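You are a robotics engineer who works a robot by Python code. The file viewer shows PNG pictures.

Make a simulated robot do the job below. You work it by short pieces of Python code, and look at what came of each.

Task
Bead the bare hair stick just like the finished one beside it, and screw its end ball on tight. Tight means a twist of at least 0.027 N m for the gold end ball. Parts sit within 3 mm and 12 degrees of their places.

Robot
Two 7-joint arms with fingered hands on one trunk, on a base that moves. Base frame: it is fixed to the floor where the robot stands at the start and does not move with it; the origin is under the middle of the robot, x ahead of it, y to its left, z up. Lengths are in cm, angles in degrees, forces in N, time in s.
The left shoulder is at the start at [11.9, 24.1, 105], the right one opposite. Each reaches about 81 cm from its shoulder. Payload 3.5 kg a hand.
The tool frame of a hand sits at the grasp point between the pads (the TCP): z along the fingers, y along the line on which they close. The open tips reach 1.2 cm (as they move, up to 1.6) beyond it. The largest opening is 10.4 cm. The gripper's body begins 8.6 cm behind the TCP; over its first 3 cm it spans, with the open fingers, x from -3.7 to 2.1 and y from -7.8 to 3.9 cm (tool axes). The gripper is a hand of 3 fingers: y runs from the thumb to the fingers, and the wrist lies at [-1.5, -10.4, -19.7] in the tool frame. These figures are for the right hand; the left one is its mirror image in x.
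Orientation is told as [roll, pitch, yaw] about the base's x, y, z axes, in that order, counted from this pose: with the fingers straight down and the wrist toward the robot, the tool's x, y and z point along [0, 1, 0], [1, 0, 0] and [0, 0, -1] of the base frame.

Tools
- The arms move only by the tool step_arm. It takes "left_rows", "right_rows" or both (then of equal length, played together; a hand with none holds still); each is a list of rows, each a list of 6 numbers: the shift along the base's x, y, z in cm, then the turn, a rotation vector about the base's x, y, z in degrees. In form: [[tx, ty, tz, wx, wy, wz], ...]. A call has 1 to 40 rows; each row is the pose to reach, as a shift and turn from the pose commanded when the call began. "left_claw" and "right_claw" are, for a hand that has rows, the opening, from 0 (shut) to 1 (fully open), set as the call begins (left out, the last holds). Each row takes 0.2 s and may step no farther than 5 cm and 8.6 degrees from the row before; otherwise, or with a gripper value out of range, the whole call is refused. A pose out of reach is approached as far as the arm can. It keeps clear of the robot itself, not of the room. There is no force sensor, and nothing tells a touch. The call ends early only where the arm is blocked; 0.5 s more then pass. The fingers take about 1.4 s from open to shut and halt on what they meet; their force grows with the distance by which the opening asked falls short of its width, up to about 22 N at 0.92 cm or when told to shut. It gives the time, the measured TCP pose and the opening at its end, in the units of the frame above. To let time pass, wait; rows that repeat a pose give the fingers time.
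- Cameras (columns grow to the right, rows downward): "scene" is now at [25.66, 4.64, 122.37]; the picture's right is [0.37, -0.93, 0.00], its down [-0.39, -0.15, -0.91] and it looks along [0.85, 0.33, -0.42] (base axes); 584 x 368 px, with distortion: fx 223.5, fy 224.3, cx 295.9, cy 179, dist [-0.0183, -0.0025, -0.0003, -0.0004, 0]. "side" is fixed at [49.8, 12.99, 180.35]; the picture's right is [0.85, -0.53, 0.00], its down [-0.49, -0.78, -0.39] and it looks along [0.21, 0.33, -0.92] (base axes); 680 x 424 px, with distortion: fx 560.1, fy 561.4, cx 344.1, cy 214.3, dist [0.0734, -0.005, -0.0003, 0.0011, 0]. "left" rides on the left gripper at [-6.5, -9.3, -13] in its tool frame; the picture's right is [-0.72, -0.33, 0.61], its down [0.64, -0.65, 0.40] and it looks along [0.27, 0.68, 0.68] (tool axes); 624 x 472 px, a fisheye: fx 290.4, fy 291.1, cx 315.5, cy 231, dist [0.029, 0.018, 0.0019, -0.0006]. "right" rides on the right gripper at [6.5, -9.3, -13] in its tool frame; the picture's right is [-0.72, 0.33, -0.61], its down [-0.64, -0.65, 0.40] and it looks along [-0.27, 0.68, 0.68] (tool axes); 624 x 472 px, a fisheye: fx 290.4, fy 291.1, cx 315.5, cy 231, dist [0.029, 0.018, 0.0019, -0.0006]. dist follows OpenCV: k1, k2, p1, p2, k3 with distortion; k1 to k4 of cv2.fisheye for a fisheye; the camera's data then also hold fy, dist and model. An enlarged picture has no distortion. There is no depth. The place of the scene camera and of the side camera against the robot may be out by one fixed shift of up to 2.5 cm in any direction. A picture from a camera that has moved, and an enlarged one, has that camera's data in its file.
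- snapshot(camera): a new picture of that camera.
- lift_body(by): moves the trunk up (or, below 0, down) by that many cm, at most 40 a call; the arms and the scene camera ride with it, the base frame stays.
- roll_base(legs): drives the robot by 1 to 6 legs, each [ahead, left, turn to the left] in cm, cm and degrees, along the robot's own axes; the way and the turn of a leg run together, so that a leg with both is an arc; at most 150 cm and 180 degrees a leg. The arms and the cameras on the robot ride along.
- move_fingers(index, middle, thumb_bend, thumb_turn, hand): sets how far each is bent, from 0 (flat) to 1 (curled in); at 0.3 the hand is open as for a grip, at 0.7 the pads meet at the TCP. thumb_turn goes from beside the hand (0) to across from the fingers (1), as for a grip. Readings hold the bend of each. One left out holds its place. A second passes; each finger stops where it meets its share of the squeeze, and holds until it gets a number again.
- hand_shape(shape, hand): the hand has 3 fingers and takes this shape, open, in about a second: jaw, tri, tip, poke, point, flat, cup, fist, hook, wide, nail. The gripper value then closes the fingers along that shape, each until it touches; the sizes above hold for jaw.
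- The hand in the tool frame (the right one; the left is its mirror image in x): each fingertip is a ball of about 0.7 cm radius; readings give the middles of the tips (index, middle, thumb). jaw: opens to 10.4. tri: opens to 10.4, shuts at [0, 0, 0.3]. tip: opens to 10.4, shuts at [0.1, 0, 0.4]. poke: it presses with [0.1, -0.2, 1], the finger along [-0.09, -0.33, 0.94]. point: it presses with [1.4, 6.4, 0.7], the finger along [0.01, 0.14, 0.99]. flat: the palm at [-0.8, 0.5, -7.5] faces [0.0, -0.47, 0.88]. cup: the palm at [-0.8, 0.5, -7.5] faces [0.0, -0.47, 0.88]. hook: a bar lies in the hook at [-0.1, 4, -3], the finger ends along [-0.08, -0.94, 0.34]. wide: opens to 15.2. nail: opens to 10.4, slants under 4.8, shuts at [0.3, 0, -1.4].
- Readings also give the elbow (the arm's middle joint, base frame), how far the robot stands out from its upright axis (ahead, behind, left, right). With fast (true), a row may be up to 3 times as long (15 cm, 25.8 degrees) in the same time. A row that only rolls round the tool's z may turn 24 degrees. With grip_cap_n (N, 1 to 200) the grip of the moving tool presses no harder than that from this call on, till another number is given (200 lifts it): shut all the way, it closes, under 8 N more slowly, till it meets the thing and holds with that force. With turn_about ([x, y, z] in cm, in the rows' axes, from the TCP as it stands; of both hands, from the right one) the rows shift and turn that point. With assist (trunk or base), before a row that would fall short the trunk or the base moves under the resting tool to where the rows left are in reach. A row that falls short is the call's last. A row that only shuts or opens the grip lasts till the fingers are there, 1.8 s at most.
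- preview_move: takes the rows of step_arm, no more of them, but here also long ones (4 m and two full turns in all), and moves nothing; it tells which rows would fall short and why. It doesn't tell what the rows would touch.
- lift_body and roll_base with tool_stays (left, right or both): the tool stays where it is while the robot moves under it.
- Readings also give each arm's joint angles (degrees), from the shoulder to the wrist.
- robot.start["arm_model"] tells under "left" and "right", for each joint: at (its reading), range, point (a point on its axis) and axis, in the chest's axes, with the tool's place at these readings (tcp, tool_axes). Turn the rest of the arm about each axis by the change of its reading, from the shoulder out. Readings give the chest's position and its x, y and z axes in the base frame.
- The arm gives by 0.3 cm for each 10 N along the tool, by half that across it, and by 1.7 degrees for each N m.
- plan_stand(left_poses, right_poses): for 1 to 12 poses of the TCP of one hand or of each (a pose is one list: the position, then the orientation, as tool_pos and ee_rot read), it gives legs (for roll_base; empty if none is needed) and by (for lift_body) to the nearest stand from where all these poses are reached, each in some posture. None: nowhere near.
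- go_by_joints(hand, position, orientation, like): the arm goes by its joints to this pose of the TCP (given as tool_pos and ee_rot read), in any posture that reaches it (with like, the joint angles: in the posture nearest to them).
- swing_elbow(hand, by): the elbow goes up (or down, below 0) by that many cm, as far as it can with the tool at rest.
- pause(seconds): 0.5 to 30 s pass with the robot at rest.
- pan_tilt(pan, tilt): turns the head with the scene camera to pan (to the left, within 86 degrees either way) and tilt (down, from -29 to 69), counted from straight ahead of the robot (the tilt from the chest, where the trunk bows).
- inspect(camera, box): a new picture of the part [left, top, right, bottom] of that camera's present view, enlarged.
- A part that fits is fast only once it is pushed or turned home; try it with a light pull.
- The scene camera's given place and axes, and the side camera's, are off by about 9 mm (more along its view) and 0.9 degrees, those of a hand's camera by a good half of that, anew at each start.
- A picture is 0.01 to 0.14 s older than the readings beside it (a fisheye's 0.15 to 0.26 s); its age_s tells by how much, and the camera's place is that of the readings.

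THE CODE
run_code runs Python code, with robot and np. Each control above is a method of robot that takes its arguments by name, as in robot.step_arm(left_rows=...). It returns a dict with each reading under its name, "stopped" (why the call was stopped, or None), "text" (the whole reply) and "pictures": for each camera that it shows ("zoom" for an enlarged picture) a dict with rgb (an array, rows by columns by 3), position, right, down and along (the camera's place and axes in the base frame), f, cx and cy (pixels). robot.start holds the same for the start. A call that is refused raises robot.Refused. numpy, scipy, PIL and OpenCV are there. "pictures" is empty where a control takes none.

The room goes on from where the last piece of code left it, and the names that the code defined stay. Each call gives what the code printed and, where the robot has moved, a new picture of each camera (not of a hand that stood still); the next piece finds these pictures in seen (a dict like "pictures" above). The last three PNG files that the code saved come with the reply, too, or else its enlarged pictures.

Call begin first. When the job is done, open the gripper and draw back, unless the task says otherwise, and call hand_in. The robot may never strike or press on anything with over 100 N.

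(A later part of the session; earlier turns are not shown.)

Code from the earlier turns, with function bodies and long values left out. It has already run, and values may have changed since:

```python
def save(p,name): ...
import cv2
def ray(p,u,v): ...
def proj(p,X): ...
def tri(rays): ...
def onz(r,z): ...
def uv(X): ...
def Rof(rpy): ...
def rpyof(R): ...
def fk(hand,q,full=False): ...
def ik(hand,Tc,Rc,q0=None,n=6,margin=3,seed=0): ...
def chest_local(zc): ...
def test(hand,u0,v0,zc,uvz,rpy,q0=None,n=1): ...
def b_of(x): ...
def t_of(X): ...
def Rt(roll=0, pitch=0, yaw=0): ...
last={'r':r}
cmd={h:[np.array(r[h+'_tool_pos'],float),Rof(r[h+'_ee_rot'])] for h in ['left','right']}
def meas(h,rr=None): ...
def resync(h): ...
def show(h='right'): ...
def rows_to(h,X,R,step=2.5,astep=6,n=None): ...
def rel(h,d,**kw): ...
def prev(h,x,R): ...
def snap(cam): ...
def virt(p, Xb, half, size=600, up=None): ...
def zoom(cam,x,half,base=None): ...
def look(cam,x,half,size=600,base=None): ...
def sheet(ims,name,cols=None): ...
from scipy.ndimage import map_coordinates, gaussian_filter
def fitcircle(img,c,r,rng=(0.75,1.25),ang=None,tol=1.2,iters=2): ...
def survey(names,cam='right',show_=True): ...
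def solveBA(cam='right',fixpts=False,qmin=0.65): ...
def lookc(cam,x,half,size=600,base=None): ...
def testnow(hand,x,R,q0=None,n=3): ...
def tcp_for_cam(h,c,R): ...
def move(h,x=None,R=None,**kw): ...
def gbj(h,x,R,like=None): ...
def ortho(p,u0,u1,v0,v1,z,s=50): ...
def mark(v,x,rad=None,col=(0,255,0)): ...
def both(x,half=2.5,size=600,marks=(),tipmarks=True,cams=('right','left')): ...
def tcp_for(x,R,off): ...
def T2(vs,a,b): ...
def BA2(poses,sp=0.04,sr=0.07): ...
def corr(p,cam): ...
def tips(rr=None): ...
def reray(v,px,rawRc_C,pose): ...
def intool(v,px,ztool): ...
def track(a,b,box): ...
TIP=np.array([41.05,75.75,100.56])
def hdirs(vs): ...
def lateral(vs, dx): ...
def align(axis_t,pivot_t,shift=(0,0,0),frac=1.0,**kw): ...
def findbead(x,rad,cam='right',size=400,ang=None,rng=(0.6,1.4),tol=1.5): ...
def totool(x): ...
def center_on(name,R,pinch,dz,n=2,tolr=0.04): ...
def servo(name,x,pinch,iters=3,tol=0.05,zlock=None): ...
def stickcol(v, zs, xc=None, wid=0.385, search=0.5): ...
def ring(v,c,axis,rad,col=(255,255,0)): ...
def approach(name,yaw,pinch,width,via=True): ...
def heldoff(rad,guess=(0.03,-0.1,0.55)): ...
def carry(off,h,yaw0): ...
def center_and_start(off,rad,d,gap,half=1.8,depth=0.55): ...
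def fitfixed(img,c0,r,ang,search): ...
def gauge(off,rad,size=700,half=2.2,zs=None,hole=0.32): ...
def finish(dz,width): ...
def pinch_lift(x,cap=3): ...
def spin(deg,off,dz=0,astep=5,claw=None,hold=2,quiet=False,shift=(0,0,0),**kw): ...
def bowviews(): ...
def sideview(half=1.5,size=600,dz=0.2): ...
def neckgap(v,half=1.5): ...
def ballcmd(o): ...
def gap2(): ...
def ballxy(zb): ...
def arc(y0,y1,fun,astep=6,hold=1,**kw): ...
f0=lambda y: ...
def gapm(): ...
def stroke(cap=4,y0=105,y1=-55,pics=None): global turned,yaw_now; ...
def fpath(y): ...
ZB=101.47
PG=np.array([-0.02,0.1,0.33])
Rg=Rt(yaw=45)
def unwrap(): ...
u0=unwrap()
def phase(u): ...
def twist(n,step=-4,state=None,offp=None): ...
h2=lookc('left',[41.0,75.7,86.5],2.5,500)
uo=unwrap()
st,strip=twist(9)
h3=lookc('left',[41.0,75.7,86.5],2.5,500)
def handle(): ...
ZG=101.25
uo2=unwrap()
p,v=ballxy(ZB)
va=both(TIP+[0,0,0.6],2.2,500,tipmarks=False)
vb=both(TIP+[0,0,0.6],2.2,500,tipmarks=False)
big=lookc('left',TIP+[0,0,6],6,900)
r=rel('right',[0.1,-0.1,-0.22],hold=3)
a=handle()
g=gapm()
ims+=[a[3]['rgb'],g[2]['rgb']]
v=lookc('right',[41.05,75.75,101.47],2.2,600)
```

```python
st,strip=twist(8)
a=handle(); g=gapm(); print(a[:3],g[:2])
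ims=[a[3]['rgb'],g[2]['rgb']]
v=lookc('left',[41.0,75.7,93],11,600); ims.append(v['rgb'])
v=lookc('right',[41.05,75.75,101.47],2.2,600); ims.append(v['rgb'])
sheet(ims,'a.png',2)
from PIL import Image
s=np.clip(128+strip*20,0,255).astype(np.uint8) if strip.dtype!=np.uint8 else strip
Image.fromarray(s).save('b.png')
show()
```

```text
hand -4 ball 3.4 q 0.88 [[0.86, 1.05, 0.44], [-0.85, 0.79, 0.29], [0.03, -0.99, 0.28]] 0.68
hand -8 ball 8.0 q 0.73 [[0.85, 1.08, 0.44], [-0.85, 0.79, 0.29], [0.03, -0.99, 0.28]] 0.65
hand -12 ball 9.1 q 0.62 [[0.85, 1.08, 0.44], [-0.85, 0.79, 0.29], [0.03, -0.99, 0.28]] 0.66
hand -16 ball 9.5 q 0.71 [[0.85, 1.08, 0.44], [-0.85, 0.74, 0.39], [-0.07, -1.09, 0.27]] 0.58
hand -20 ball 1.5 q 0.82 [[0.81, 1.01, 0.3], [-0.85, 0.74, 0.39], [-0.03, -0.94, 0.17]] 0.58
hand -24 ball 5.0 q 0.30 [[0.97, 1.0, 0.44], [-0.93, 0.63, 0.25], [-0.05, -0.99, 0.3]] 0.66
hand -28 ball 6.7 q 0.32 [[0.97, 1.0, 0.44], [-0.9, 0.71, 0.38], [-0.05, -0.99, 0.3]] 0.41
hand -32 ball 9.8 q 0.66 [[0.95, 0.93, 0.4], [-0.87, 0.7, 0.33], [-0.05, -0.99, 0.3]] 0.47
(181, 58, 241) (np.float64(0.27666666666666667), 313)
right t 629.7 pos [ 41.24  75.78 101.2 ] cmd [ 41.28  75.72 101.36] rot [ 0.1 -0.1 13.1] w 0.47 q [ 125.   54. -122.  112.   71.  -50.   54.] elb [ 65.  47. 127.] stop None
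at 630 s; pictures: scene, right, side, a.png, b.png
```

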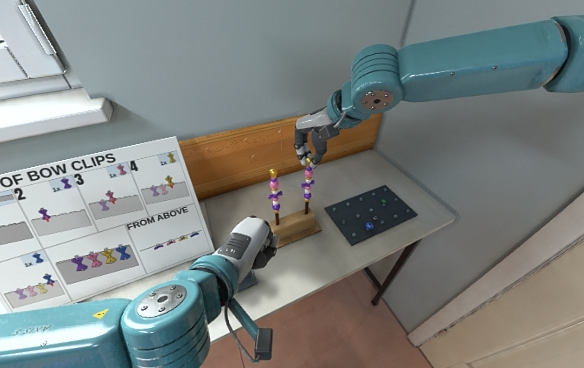

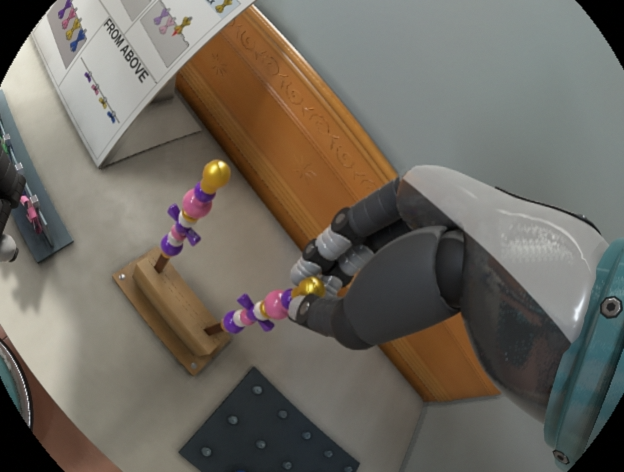

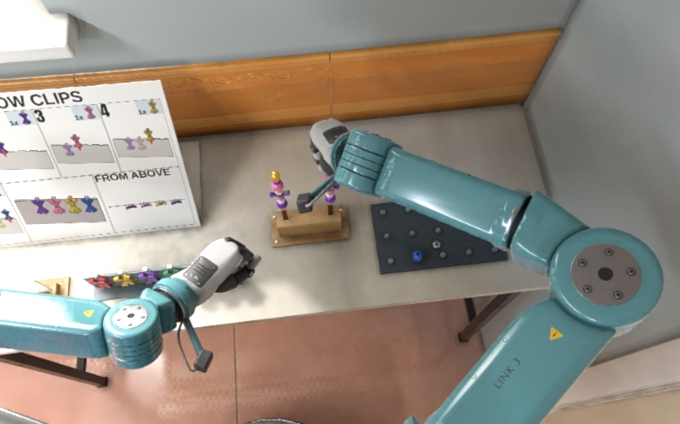

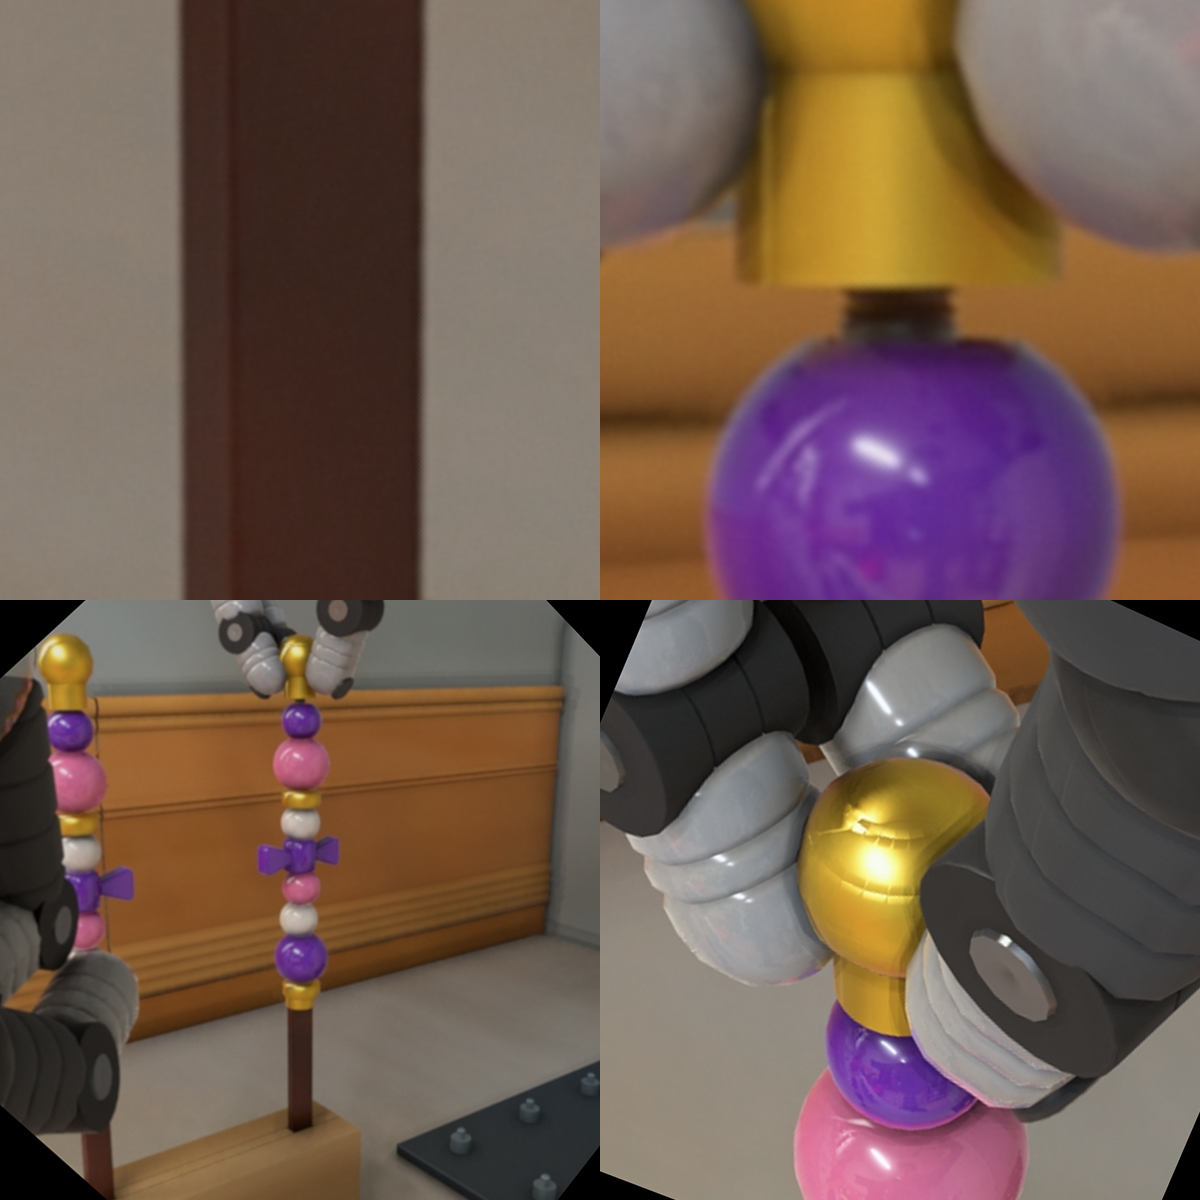

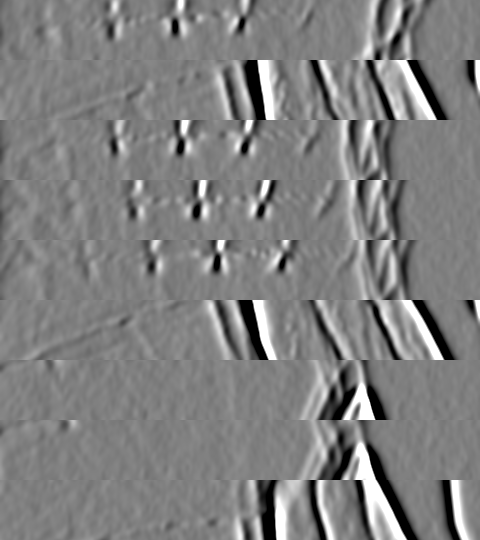

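```python
def neckrow():
    g=gapm(); im=g[2]['rgb']; cx=g[1]
    hsv=cv2.cvtColor(im,cv2.COLOR_RGB2HSV).astype(float)
    pur=cv2.morphologyEx(((hsv[...,0]>120)&(hsv[...,0]<160)&(hsv[...,1]>110)&(hsv[...,2]>70)).astype(np.uint8),cv2.MORPH_OPEN,np.ones((7,7)))
    return int(np.argmax(pur.sum(1)>230)),cx,im
ims=[]
y,cx,im=neckrow(); ims.append(im); print('start',y,cx,last['r']['right_tool_pos'] if 'right_tool_pos' in last['r'] else list(last['r'].keys()))
for i in range(6):
    r=rel('right',[0,0,-0.1],hold=2,quiet=True)
    y,cx,im=neckrow(); ims.append(im)
    p=r['right_tool_pos']
    print(i,'cmd z %.2f'%cmd['right'][0][2],'pos',p,'give %.2f'%(p[2]-cmd['right'][0][2]),'beadrow',y,cx,r['right_fingertips'],r['right_gripper_width'],r['stopped'])
    if r['stopped'] or p[2]-cmd['right'][0][2]>0.2: break
sheet([cv2.resize(i,(450,450)) for i in ims],'a.png',4)
```

```text
start 370 313 [70.28, 50.03, 101.2]
0 cmd z 101.26 pos [70.28, 50.02, 101.2] give -0.06 beadrow 367 311 [[0.95, 0.93, 0.4], [-0.87, 0.7, 0.33], [-0.05, -0.99, 0.3]] 0.47 None
1 cmd z 101.16 pos [70.43, 50.05, 101.25] give 0.09 beadrow 371 309 [[0.95, 0.93, 0.4], [-0.87, 0.7, 0.33], [-0.05, -0.99, 0.3]] 0.48 None
2 cmd z 101.06 pos [70.26, 49.94, 100.93] give -0.13 beadrow 384 310 [[0.9, 0.82, 0.29], [-0.92, 0.62, 0.39], [0.17, -0.91, 0.29]] 0.39 None
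3 cmd z 100.96 pos [70.26, 49.96, 100.89] give -0.07 beadrow 396 312 [[0.9, 0.82, 0.29], [-0.9, 0.71, 0.38], [0.17, -0.91, 0.29]] 0.44 None
4 cmd z 100.86 pos [70.26, 49.95, 100.77] give -0.09 beadrow 407 315 [[0.9, 0.82, 0.29], [-0.9, 0.71, 0.38], [0.08, -0.85, 0.35]] 0.43 None
5 cmd z 100.76 pos [70.2, 50.05, 100.81] give 0.05 beadrow 419 297 [[0.77, 0.81, 0.3], [-0.81, 0.61, 0.39], [0.05, -0.84, 0.21]] 0.35 None
at 635 s; pictures: scene, right, side, a.png
```

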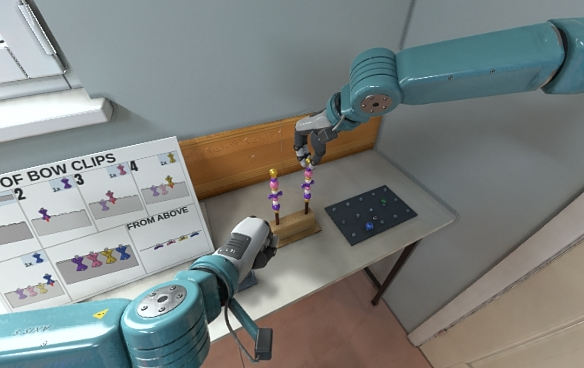

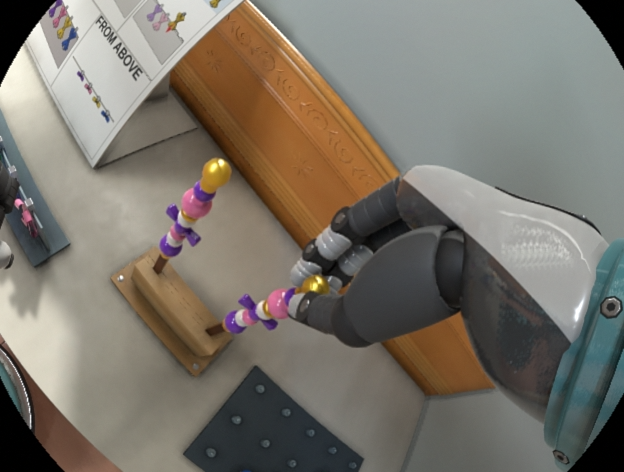

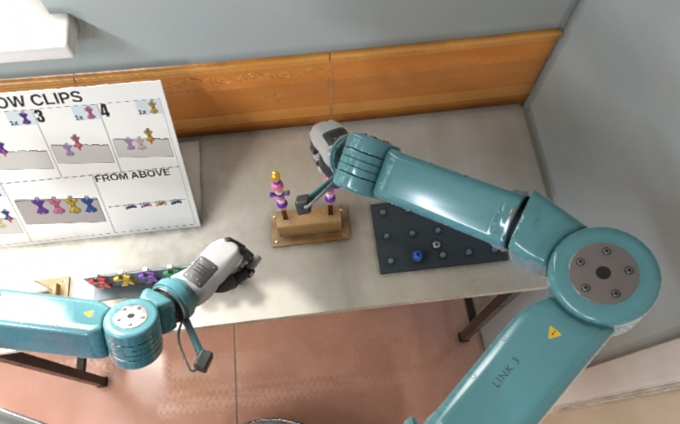

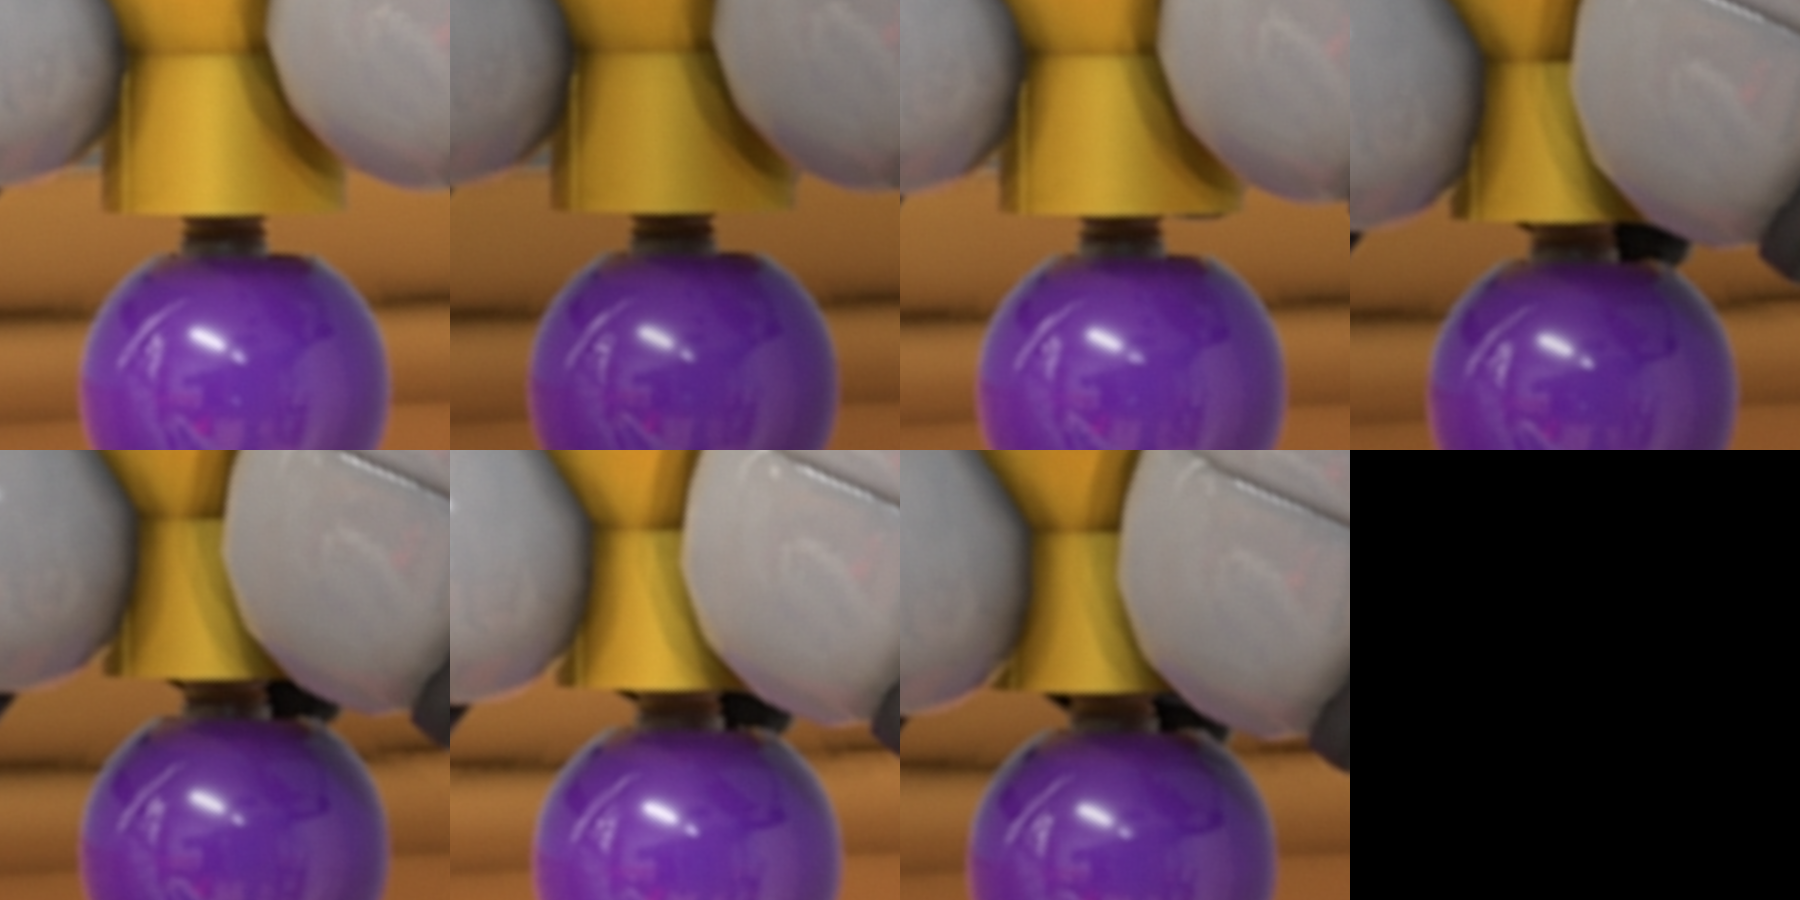

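```python
b0=snap('left')
def palm(b): return lookc('left',[41.3,76.5,108.5],3.5,700,base=b)
def neck(b): return lookc('left',TIP+[0,0,-0.1],1.5,600,base=b)
def shift(a,c,box):
    x0,y0,x1,y1=box
    A=cv2.cvtColor(a,cv2.COLOR_RGB2GRAY).astype(np.float32); C=cv2.cvtColor(c,cv2.COLOR_RGB2GRAY).astype(np.float32)
    m=cv2.matchTemplate(C,A[y0:y1,x0:x1],cv2.TM_CCOEFF_NORMED); _,q,_,l=cv2.minMaxLoc(m)
    return l[0]-x0,l[1]-y0,round(q,2)
P0=palm(b0)['rgb']; N0=neck(b0)['rgb']
sheet([P0,cv2.resize(N0,(700,700))],'a.png',2)
```

```text
at 635 s; pictures: a.png
```

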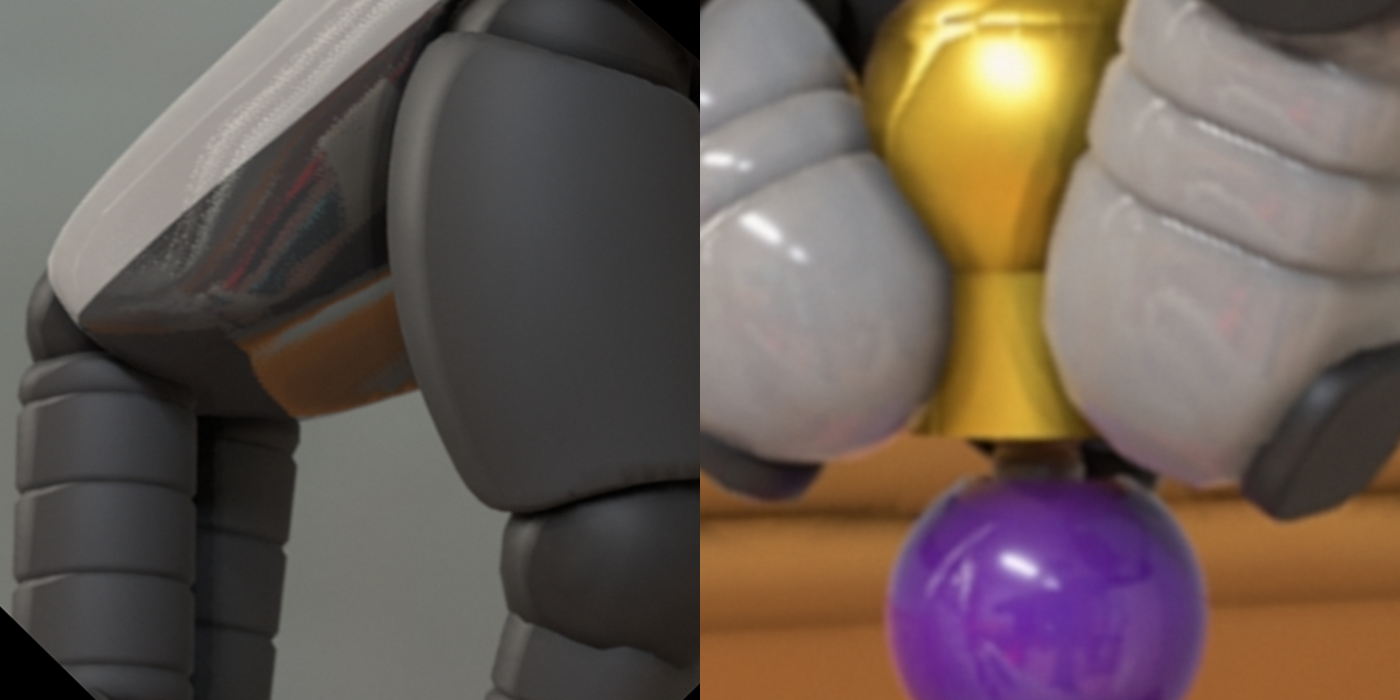

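```python
ims=[N0]
for i in range(4):
    r=rel('right',[0,0,-0.1],hold=3,quiet=True)
    b=snap('left'); P=palm(b)['rgb']; N=neck(b)['rgb']; ims.append(N)
    sp=shift(P0,P,(40,150,240,345)); sb=shift(N0,N,(190,430,400,530)); sf=shift(N0,N,(330,90,520,220)); sl=shift(N0,N,(20,80,130,240))
    print(i,'cmd %.1f'%(0.1*(i+1)),'palm',sp,'%.3f'%(sp[1]/100),'bead',sb,'%.3f'%(sb[1]/200),'thumb',sf,'%.3f'%(sf[1]/200),'finger',sl,'%.3f'%(sl[1]/200),r['right_tool_pos'],r['stopped'])
    if r['stopped'] or 0.1*(i+1)-sp[1]/100>0.2: break
sheet([cv2.resize(i,(380,380)) for i in ims],'a.png',5)
```

```text
0 cmd 0.1 palm (2, 16, 1.0) 0.160 bead (-22, -5, 0.96) -0.025 thumb (-4, 20, 0.94) 0.100 finger (27, 34, 0.98) 0.170 [70.26, 50.06, 100.74] None
1 cmd 0.2 palm (-5, 17, 1.0) 0.170 bead (-39, -6, 0.95) -0.030 thumb (-18, 26, 0.94) 0.130 finger (14, 38, 0.98) 0.190 [70.21, 50.11, 100.71] None
2 cmd 0.3 palm (0, 42, 1.0) 0.420 bead (-16, 8, 0.63) 0.040 thumb (-125, 49, 0.72) 0.245 finger (8, 97, 0.96) 0.485 [70.16, 50.05, 100.28] None
3 cmd 0.4 palm (4, 52, 1.0) 0.520 bead (-23, -430, 0.6) -2.150 thumb (-122, 73, 0.74) 0.365 finger (16, 113, 0.97) 0.565 [70.22, 49.94, 100.3] None
at 639 s; pictures: scene, right, side, a.png
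```

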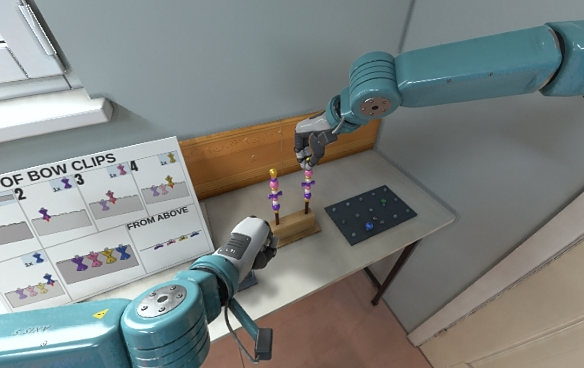

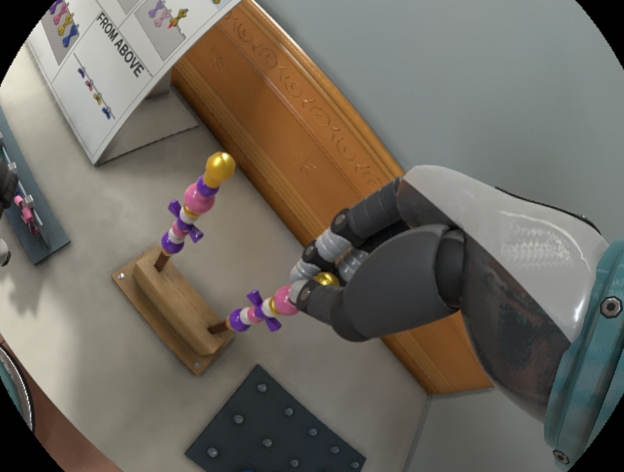

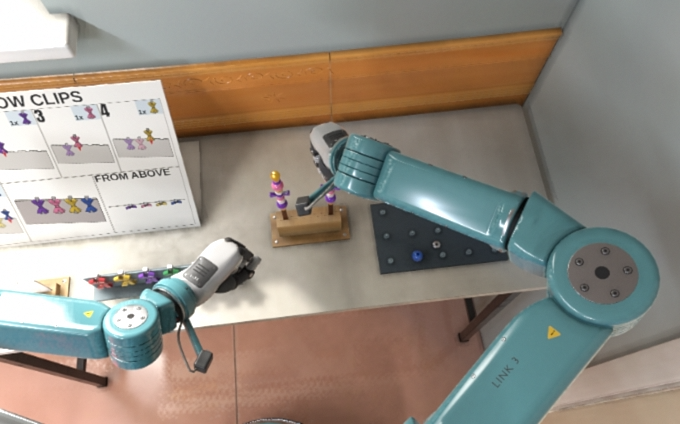

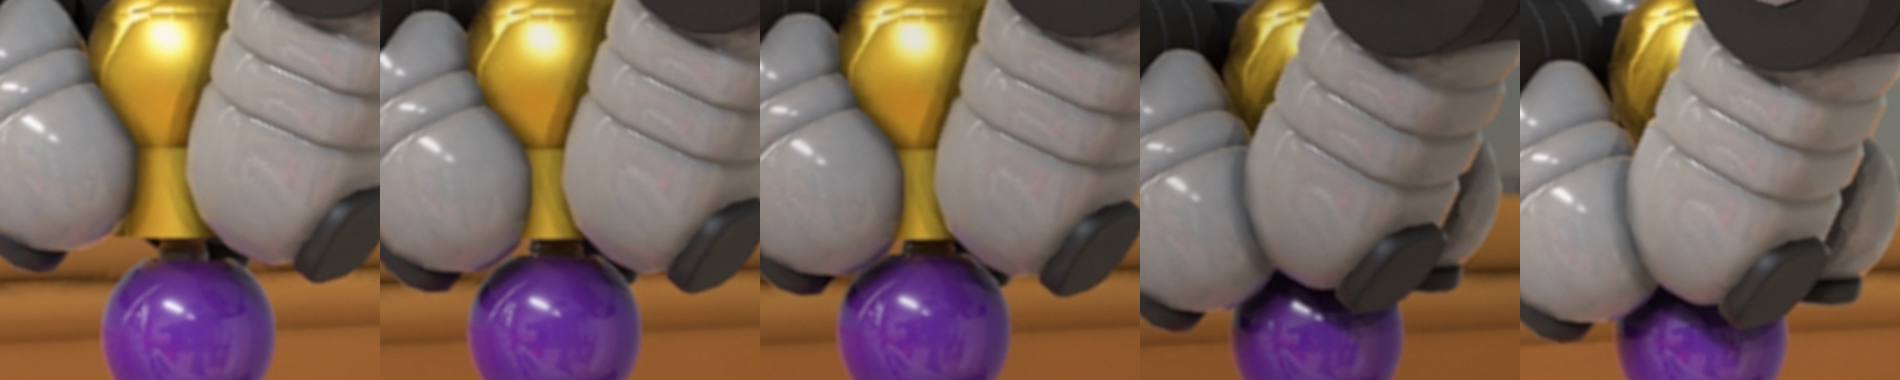

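```python
r=rel('right',[0,0,0.2],claw=3.5/10.4,hold=5,quiet=True)
print(r['right_fingertips'],r['right_gripper_width'])
v1=lookc('left',TIP+[0,0,0.3],2.5,600)
r=rel('right',[0,0,1.3],hold=3)
v2=lookc('left',TIP+[0,0,0.3],2.5,600)
a=handle(); g=gapm(); print(a[:3],g[:2])
v=lookc('left',[41.0,75.7,93],11,600)
v3=lookc('right',[41.05,75.75,101.47],2.2,600)
sheet([v1['rgb'],v2['rgb'],v3['rgb'],a[3]['rgb'],g[2]['rgb'],v['rgb']],'a.png',3)
```

```text
[[0.85, 2.52, 0.49], [-0.99, 2.55, 0.4], [0.03, -2.54, 0.27]] 3.34
right t 643.4 pos [ 41.24  75.92 101.66] cmd [ 41.28  75.72 101.86] rot [ 0.1  0.  13.1] w 3.35 q [ 125.   54. -121.  112.   72.  -50.   53.] elb [ 65.  47. 127.] stop None
(170, 66, 238) (np.float64(0.24333333333333335), 244)
at 643 s; pictures: scene, right, side, a.png
```

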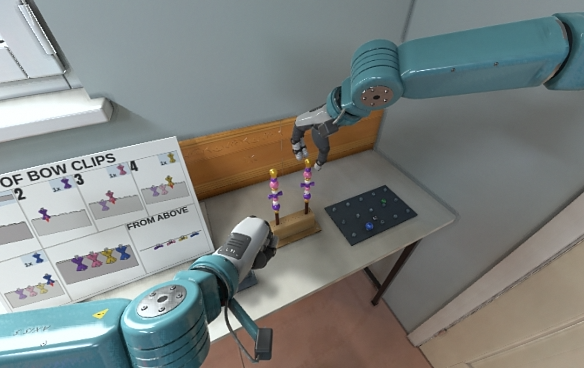

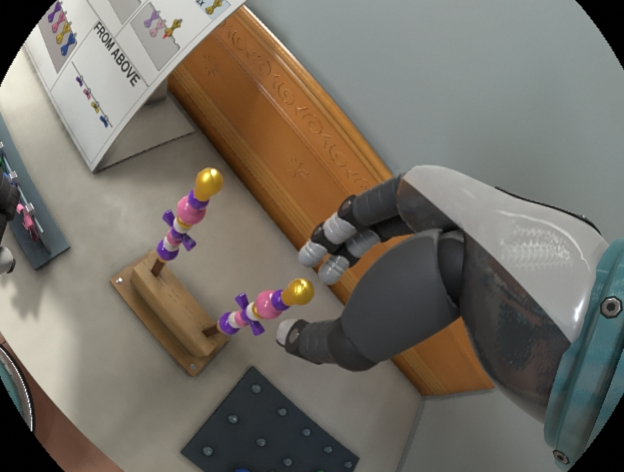

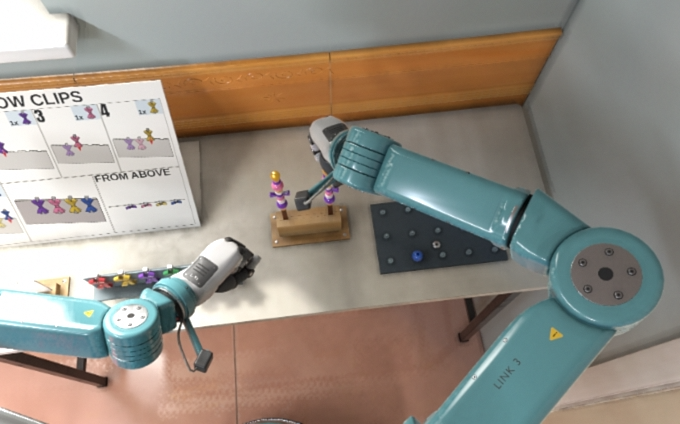

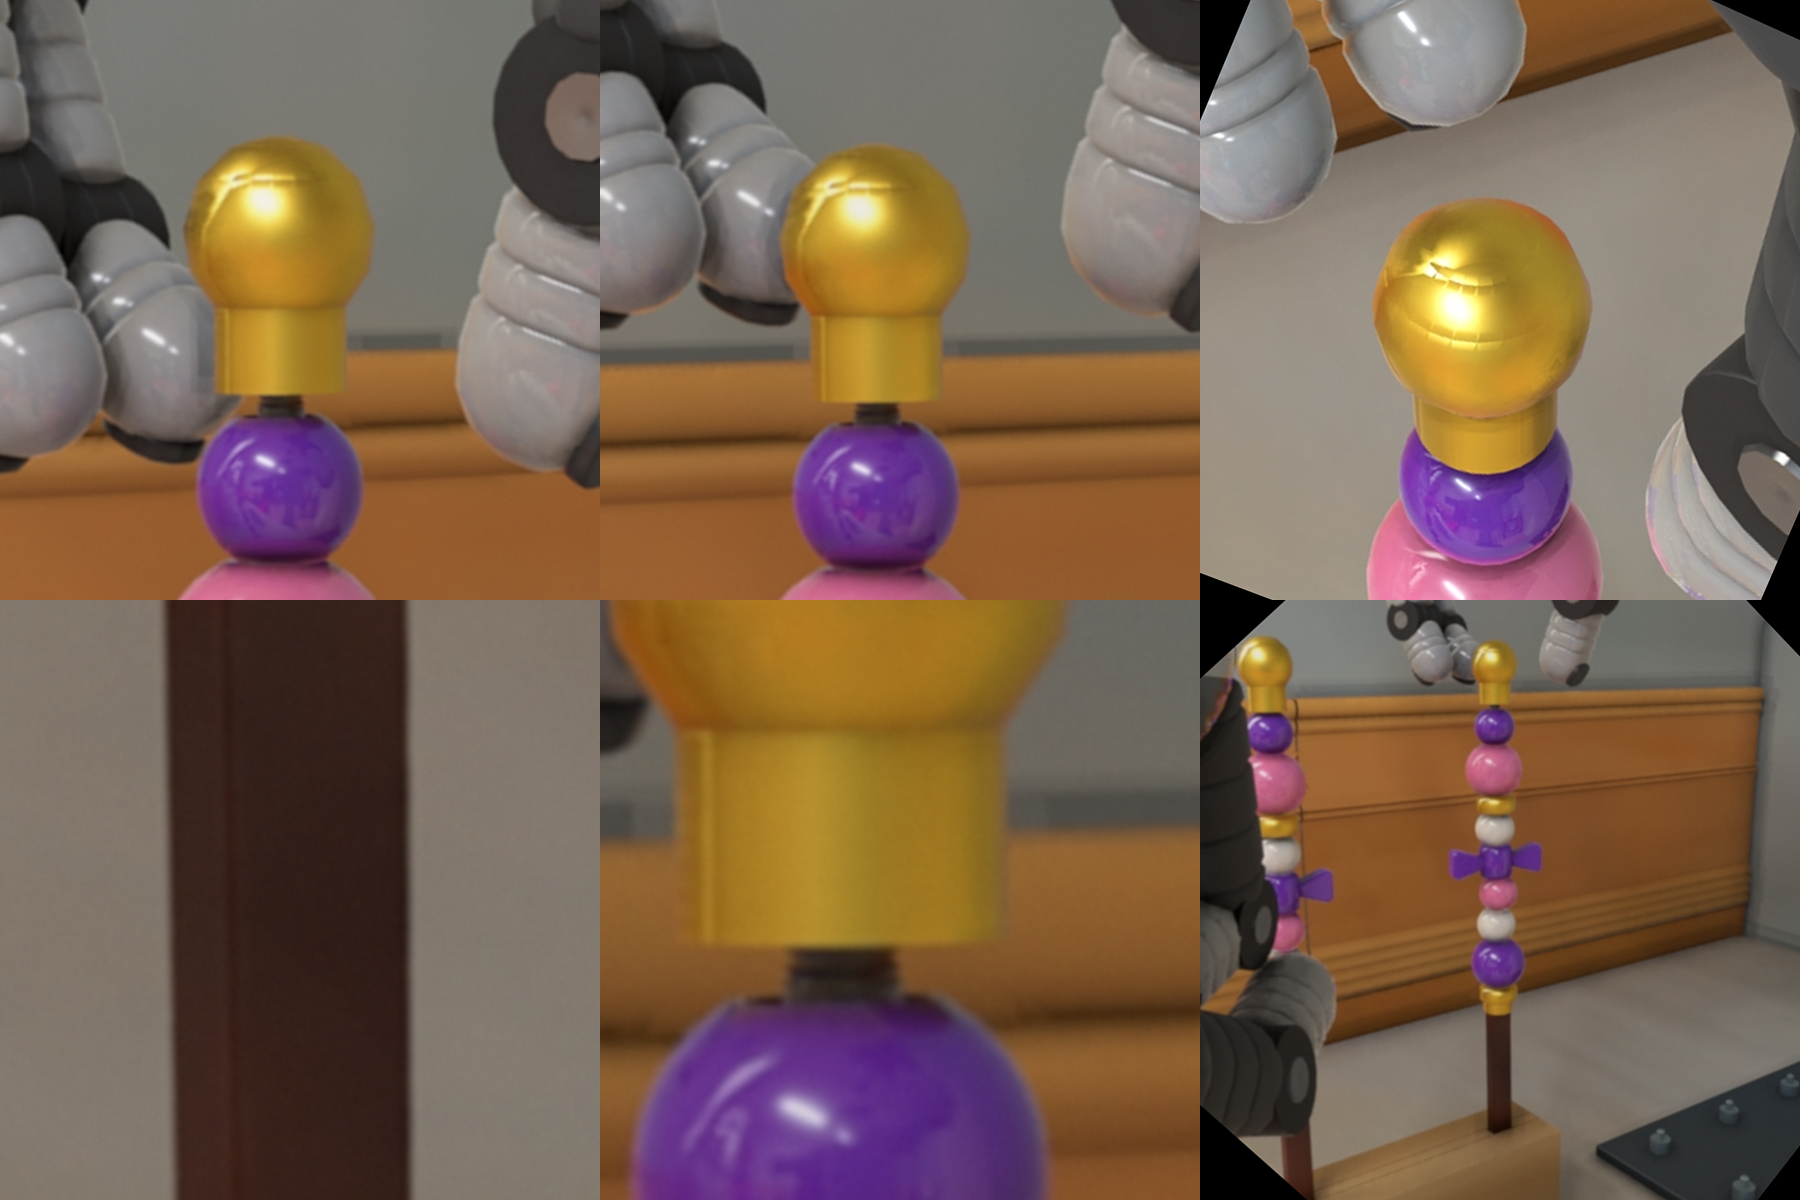

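```python
r=rel('right',[0,0,5],hold=1,quiet=True)
r=move('right',[46,79,107],Rt(yaw=0),hold=3)
bv=bowviews()
bv=[x['rgb'] if isinstance(x,dict) else x for x in bv]
b=snap('left')
vs=[lookc('left',[32.6,75.62,100.2],2.5,600,base=b),lookc('left',[41.0,75.78,100.2],2.5,600,base=b)]
print(t_of(vs[0]['position']))
sheet(bv+[v['rgb'] for v in vs],'a.png',2)
```

```text
right t 645.4 pos [ 45.92  78.99 106.94] cmd [ 46.  79. 107.] rot [0.1 0.2 0. ] w 3.38 q [ 130.   53. -121.  102.   79.  -58.   54.] elb [ 65.  47. 129.] stop None
[ 22.22  50.02 101.43]
at 645 s; pictures: scene, right, side, a.png
```

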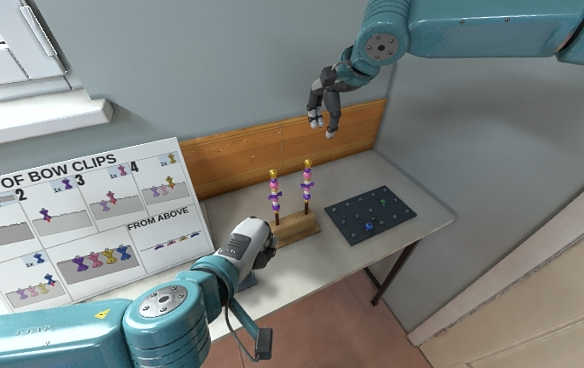

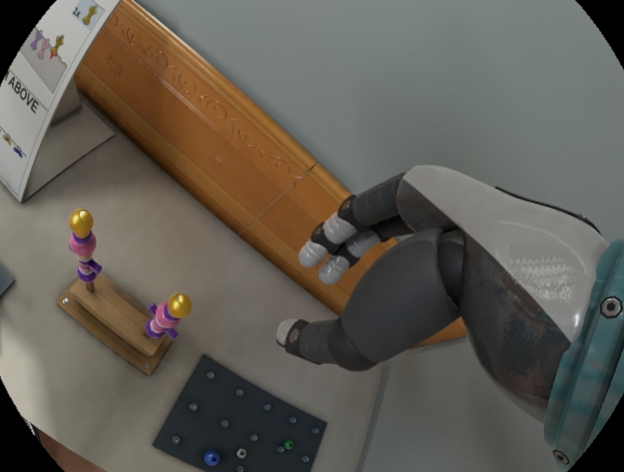

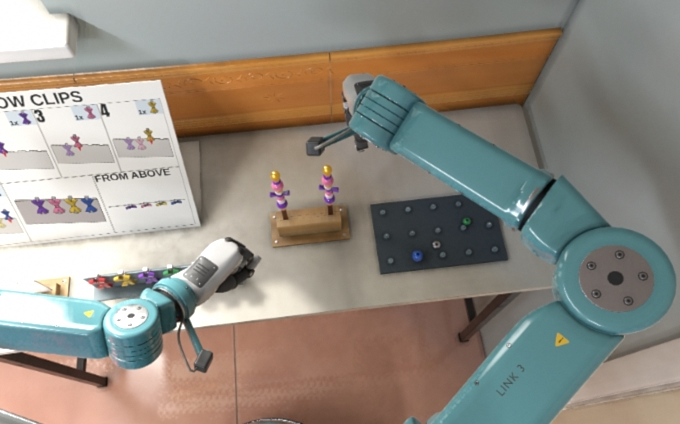

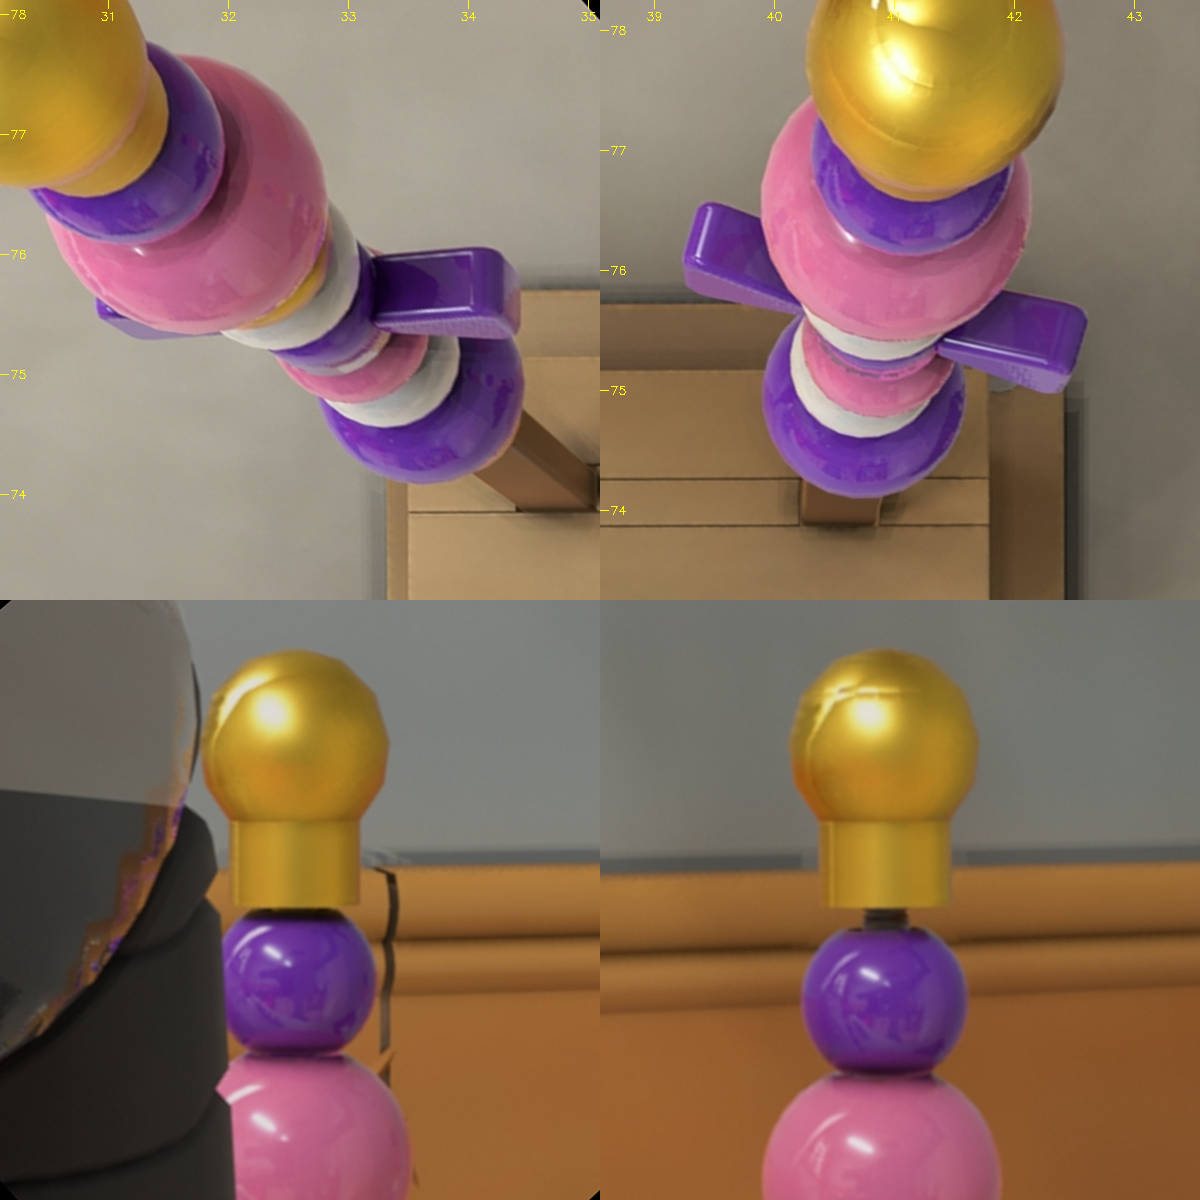

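```python
for s in (35,-35):
    R=Rt(roll=s); print(s,[np.round(t_of(R[:,k])-t_of(np.zeros(3)),2) for k in range(3)])
```

```text
35 [array([-0.82,  0.  ,  0.57]), array([0., 1., 0.]), array([-0.57,  0.  , -0.82])]
-35 [array([-0.82,  0.  , -0.57]), array([ 0.,  1., -0.]), array([ 0.57, -0.  , -0.82])]
at 645 s; pictures: none, as the robot has not moved
```

```python
RN=Rt(roll=35)
r=move('right',[48,79,107],Rt(yaw=0),claw=4.5/10.4,hold=3,quiet=True)
th=np.array(r['right_fingertips'][2]); print(th,r['right_fingertips'])
th=np.array([0.0,-3.05,0.28])
xg=tcp_for([42.6,73.4,94.55],RN,th); print(xg)
print(prev('right',xg+[3,0,3],RN))
r=move('right',xg+[4,0,6],RN,hold=1)
if not r['stopped']:
    r=move('right',xg+[3,0,0],RN,hold=3)
vs=both([42,75.7,94.5],5,700)
sheet([v['rgb'] for v in vs],'a.png',2)
print(tips())
```

```text
[ 0.   -2.97  0.35] [[0.77, 2.87, 0.48], [-0.87, 2.97, 0.4], [0.0, -2.97, 0.35]]
[42.76 76.45 94.78]
every row is in reach
right fingertips at the last pose, as now bent (base frame): [[75.0, 51.7, 97.7], [76.4, 51.2, 96.8], [73.2, 46.1, 97.4]]
right t 648.2 pos [ 46.69  76.46 100.65] cmd [ 46.76  76.45 100.78] rot [34.9 -0.1  0.2] w 4.23 q [ 112.   72. -114.  101.  105.  -30.   32.] elb [ 70.  41. 121.] stop None
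right t 649.4 pos [45.67 76.51 94.86] cmd [45.76 76.45 94.78] rot [34.9  0.   0.2] w 4.23 q [ 108.   68. -121.  100.  104.  -20.   32.] elb [ 69.  42. 120.] stop None
[[44.85 79.32 94.83]
 [46.24 79.42 93.95]
 [45.56 73.48 94.49]]
at 649 s; pictures: scene, right, side, a.png
```

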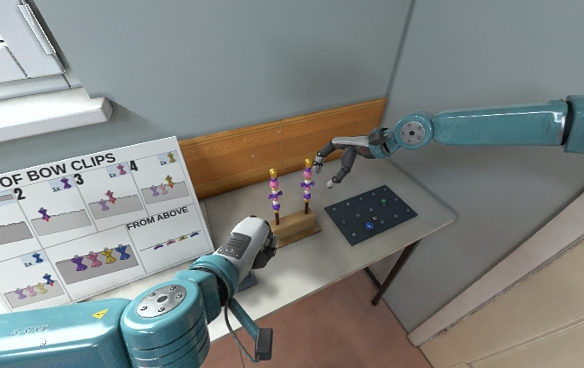

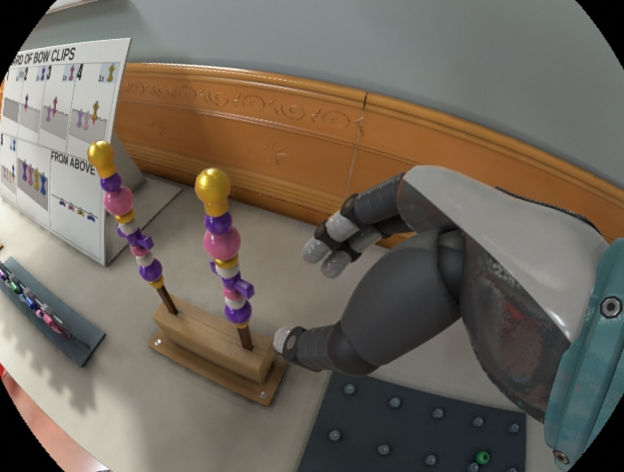

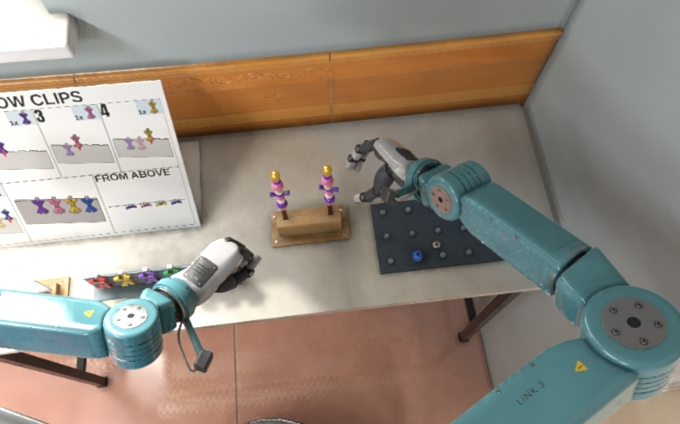

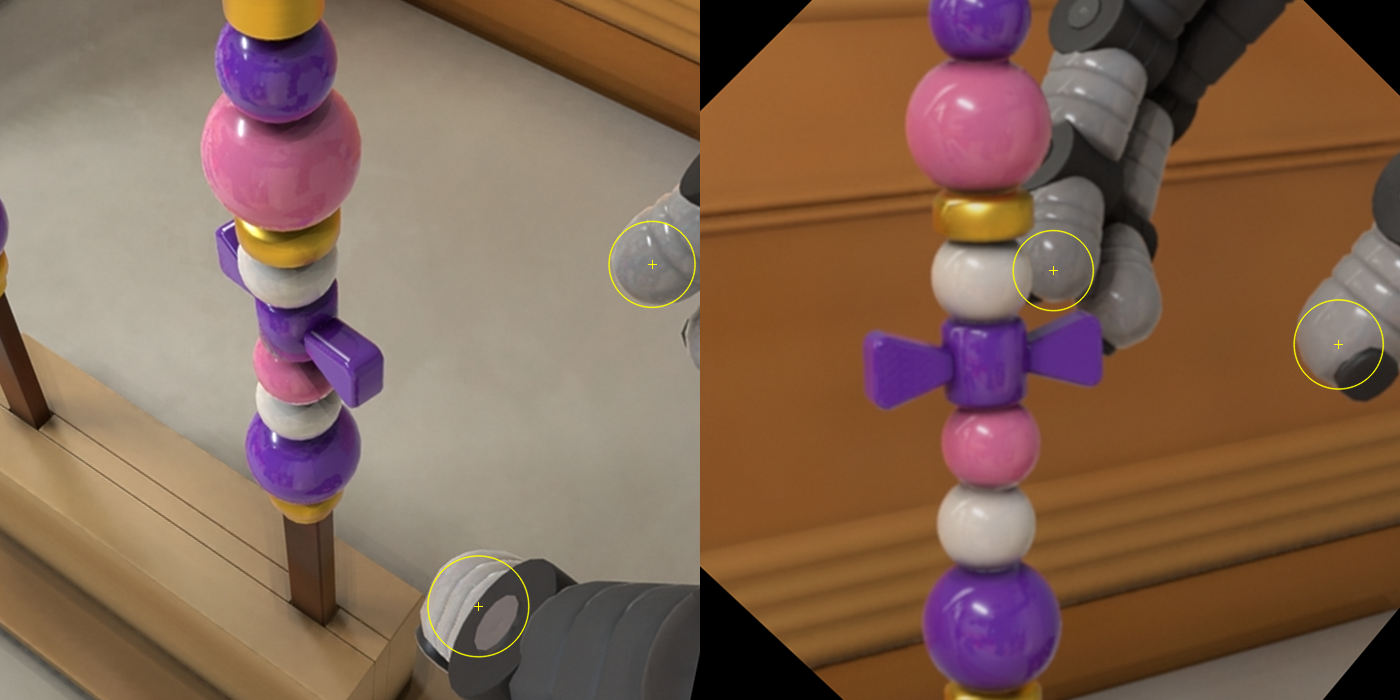

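```python
r=rel('right',[-3.05,0,-0.05],step=1.0,hold=2,quiet=True)
r=rel('right',[0,0.55,0],step=0.3,hold=3)
def bowlook():
    b=snap('right'); c=np.array([41.05,75.75,94.5])
    z=corr(zoom('right',c,3,corr(b,'right')),'right'); o=ortho(z,c[0]-2.5,c[0]+2.5,c[1]-2.5,c[1]+2.5,95.0,120)
    o=o['rgb'] if isinstance(o,dict) else o
    v=lookc('left',[41.3,75.6,94.5],2.5,600)
    return o,v['rgb']
o,v=bowlook(); sheet([o,v],'a.png',2); print(tips())
```

```text
right t 651.9 pos [42.84 77.06 94.6 ] cmd [42.71 77.   94.73] rot [34.9  0.   0.2] w 4.23 q [ 108.   64. -121.  102.   93.  -19.   46.] elb [ 68.  44. 121.] stop None
[[41.8  79.87 94.78]
 [43.19 79.97 93.9 ]
 [42.51 74.03 94.44]]
at 652 s; pictures: scene, right, side, a.png
```

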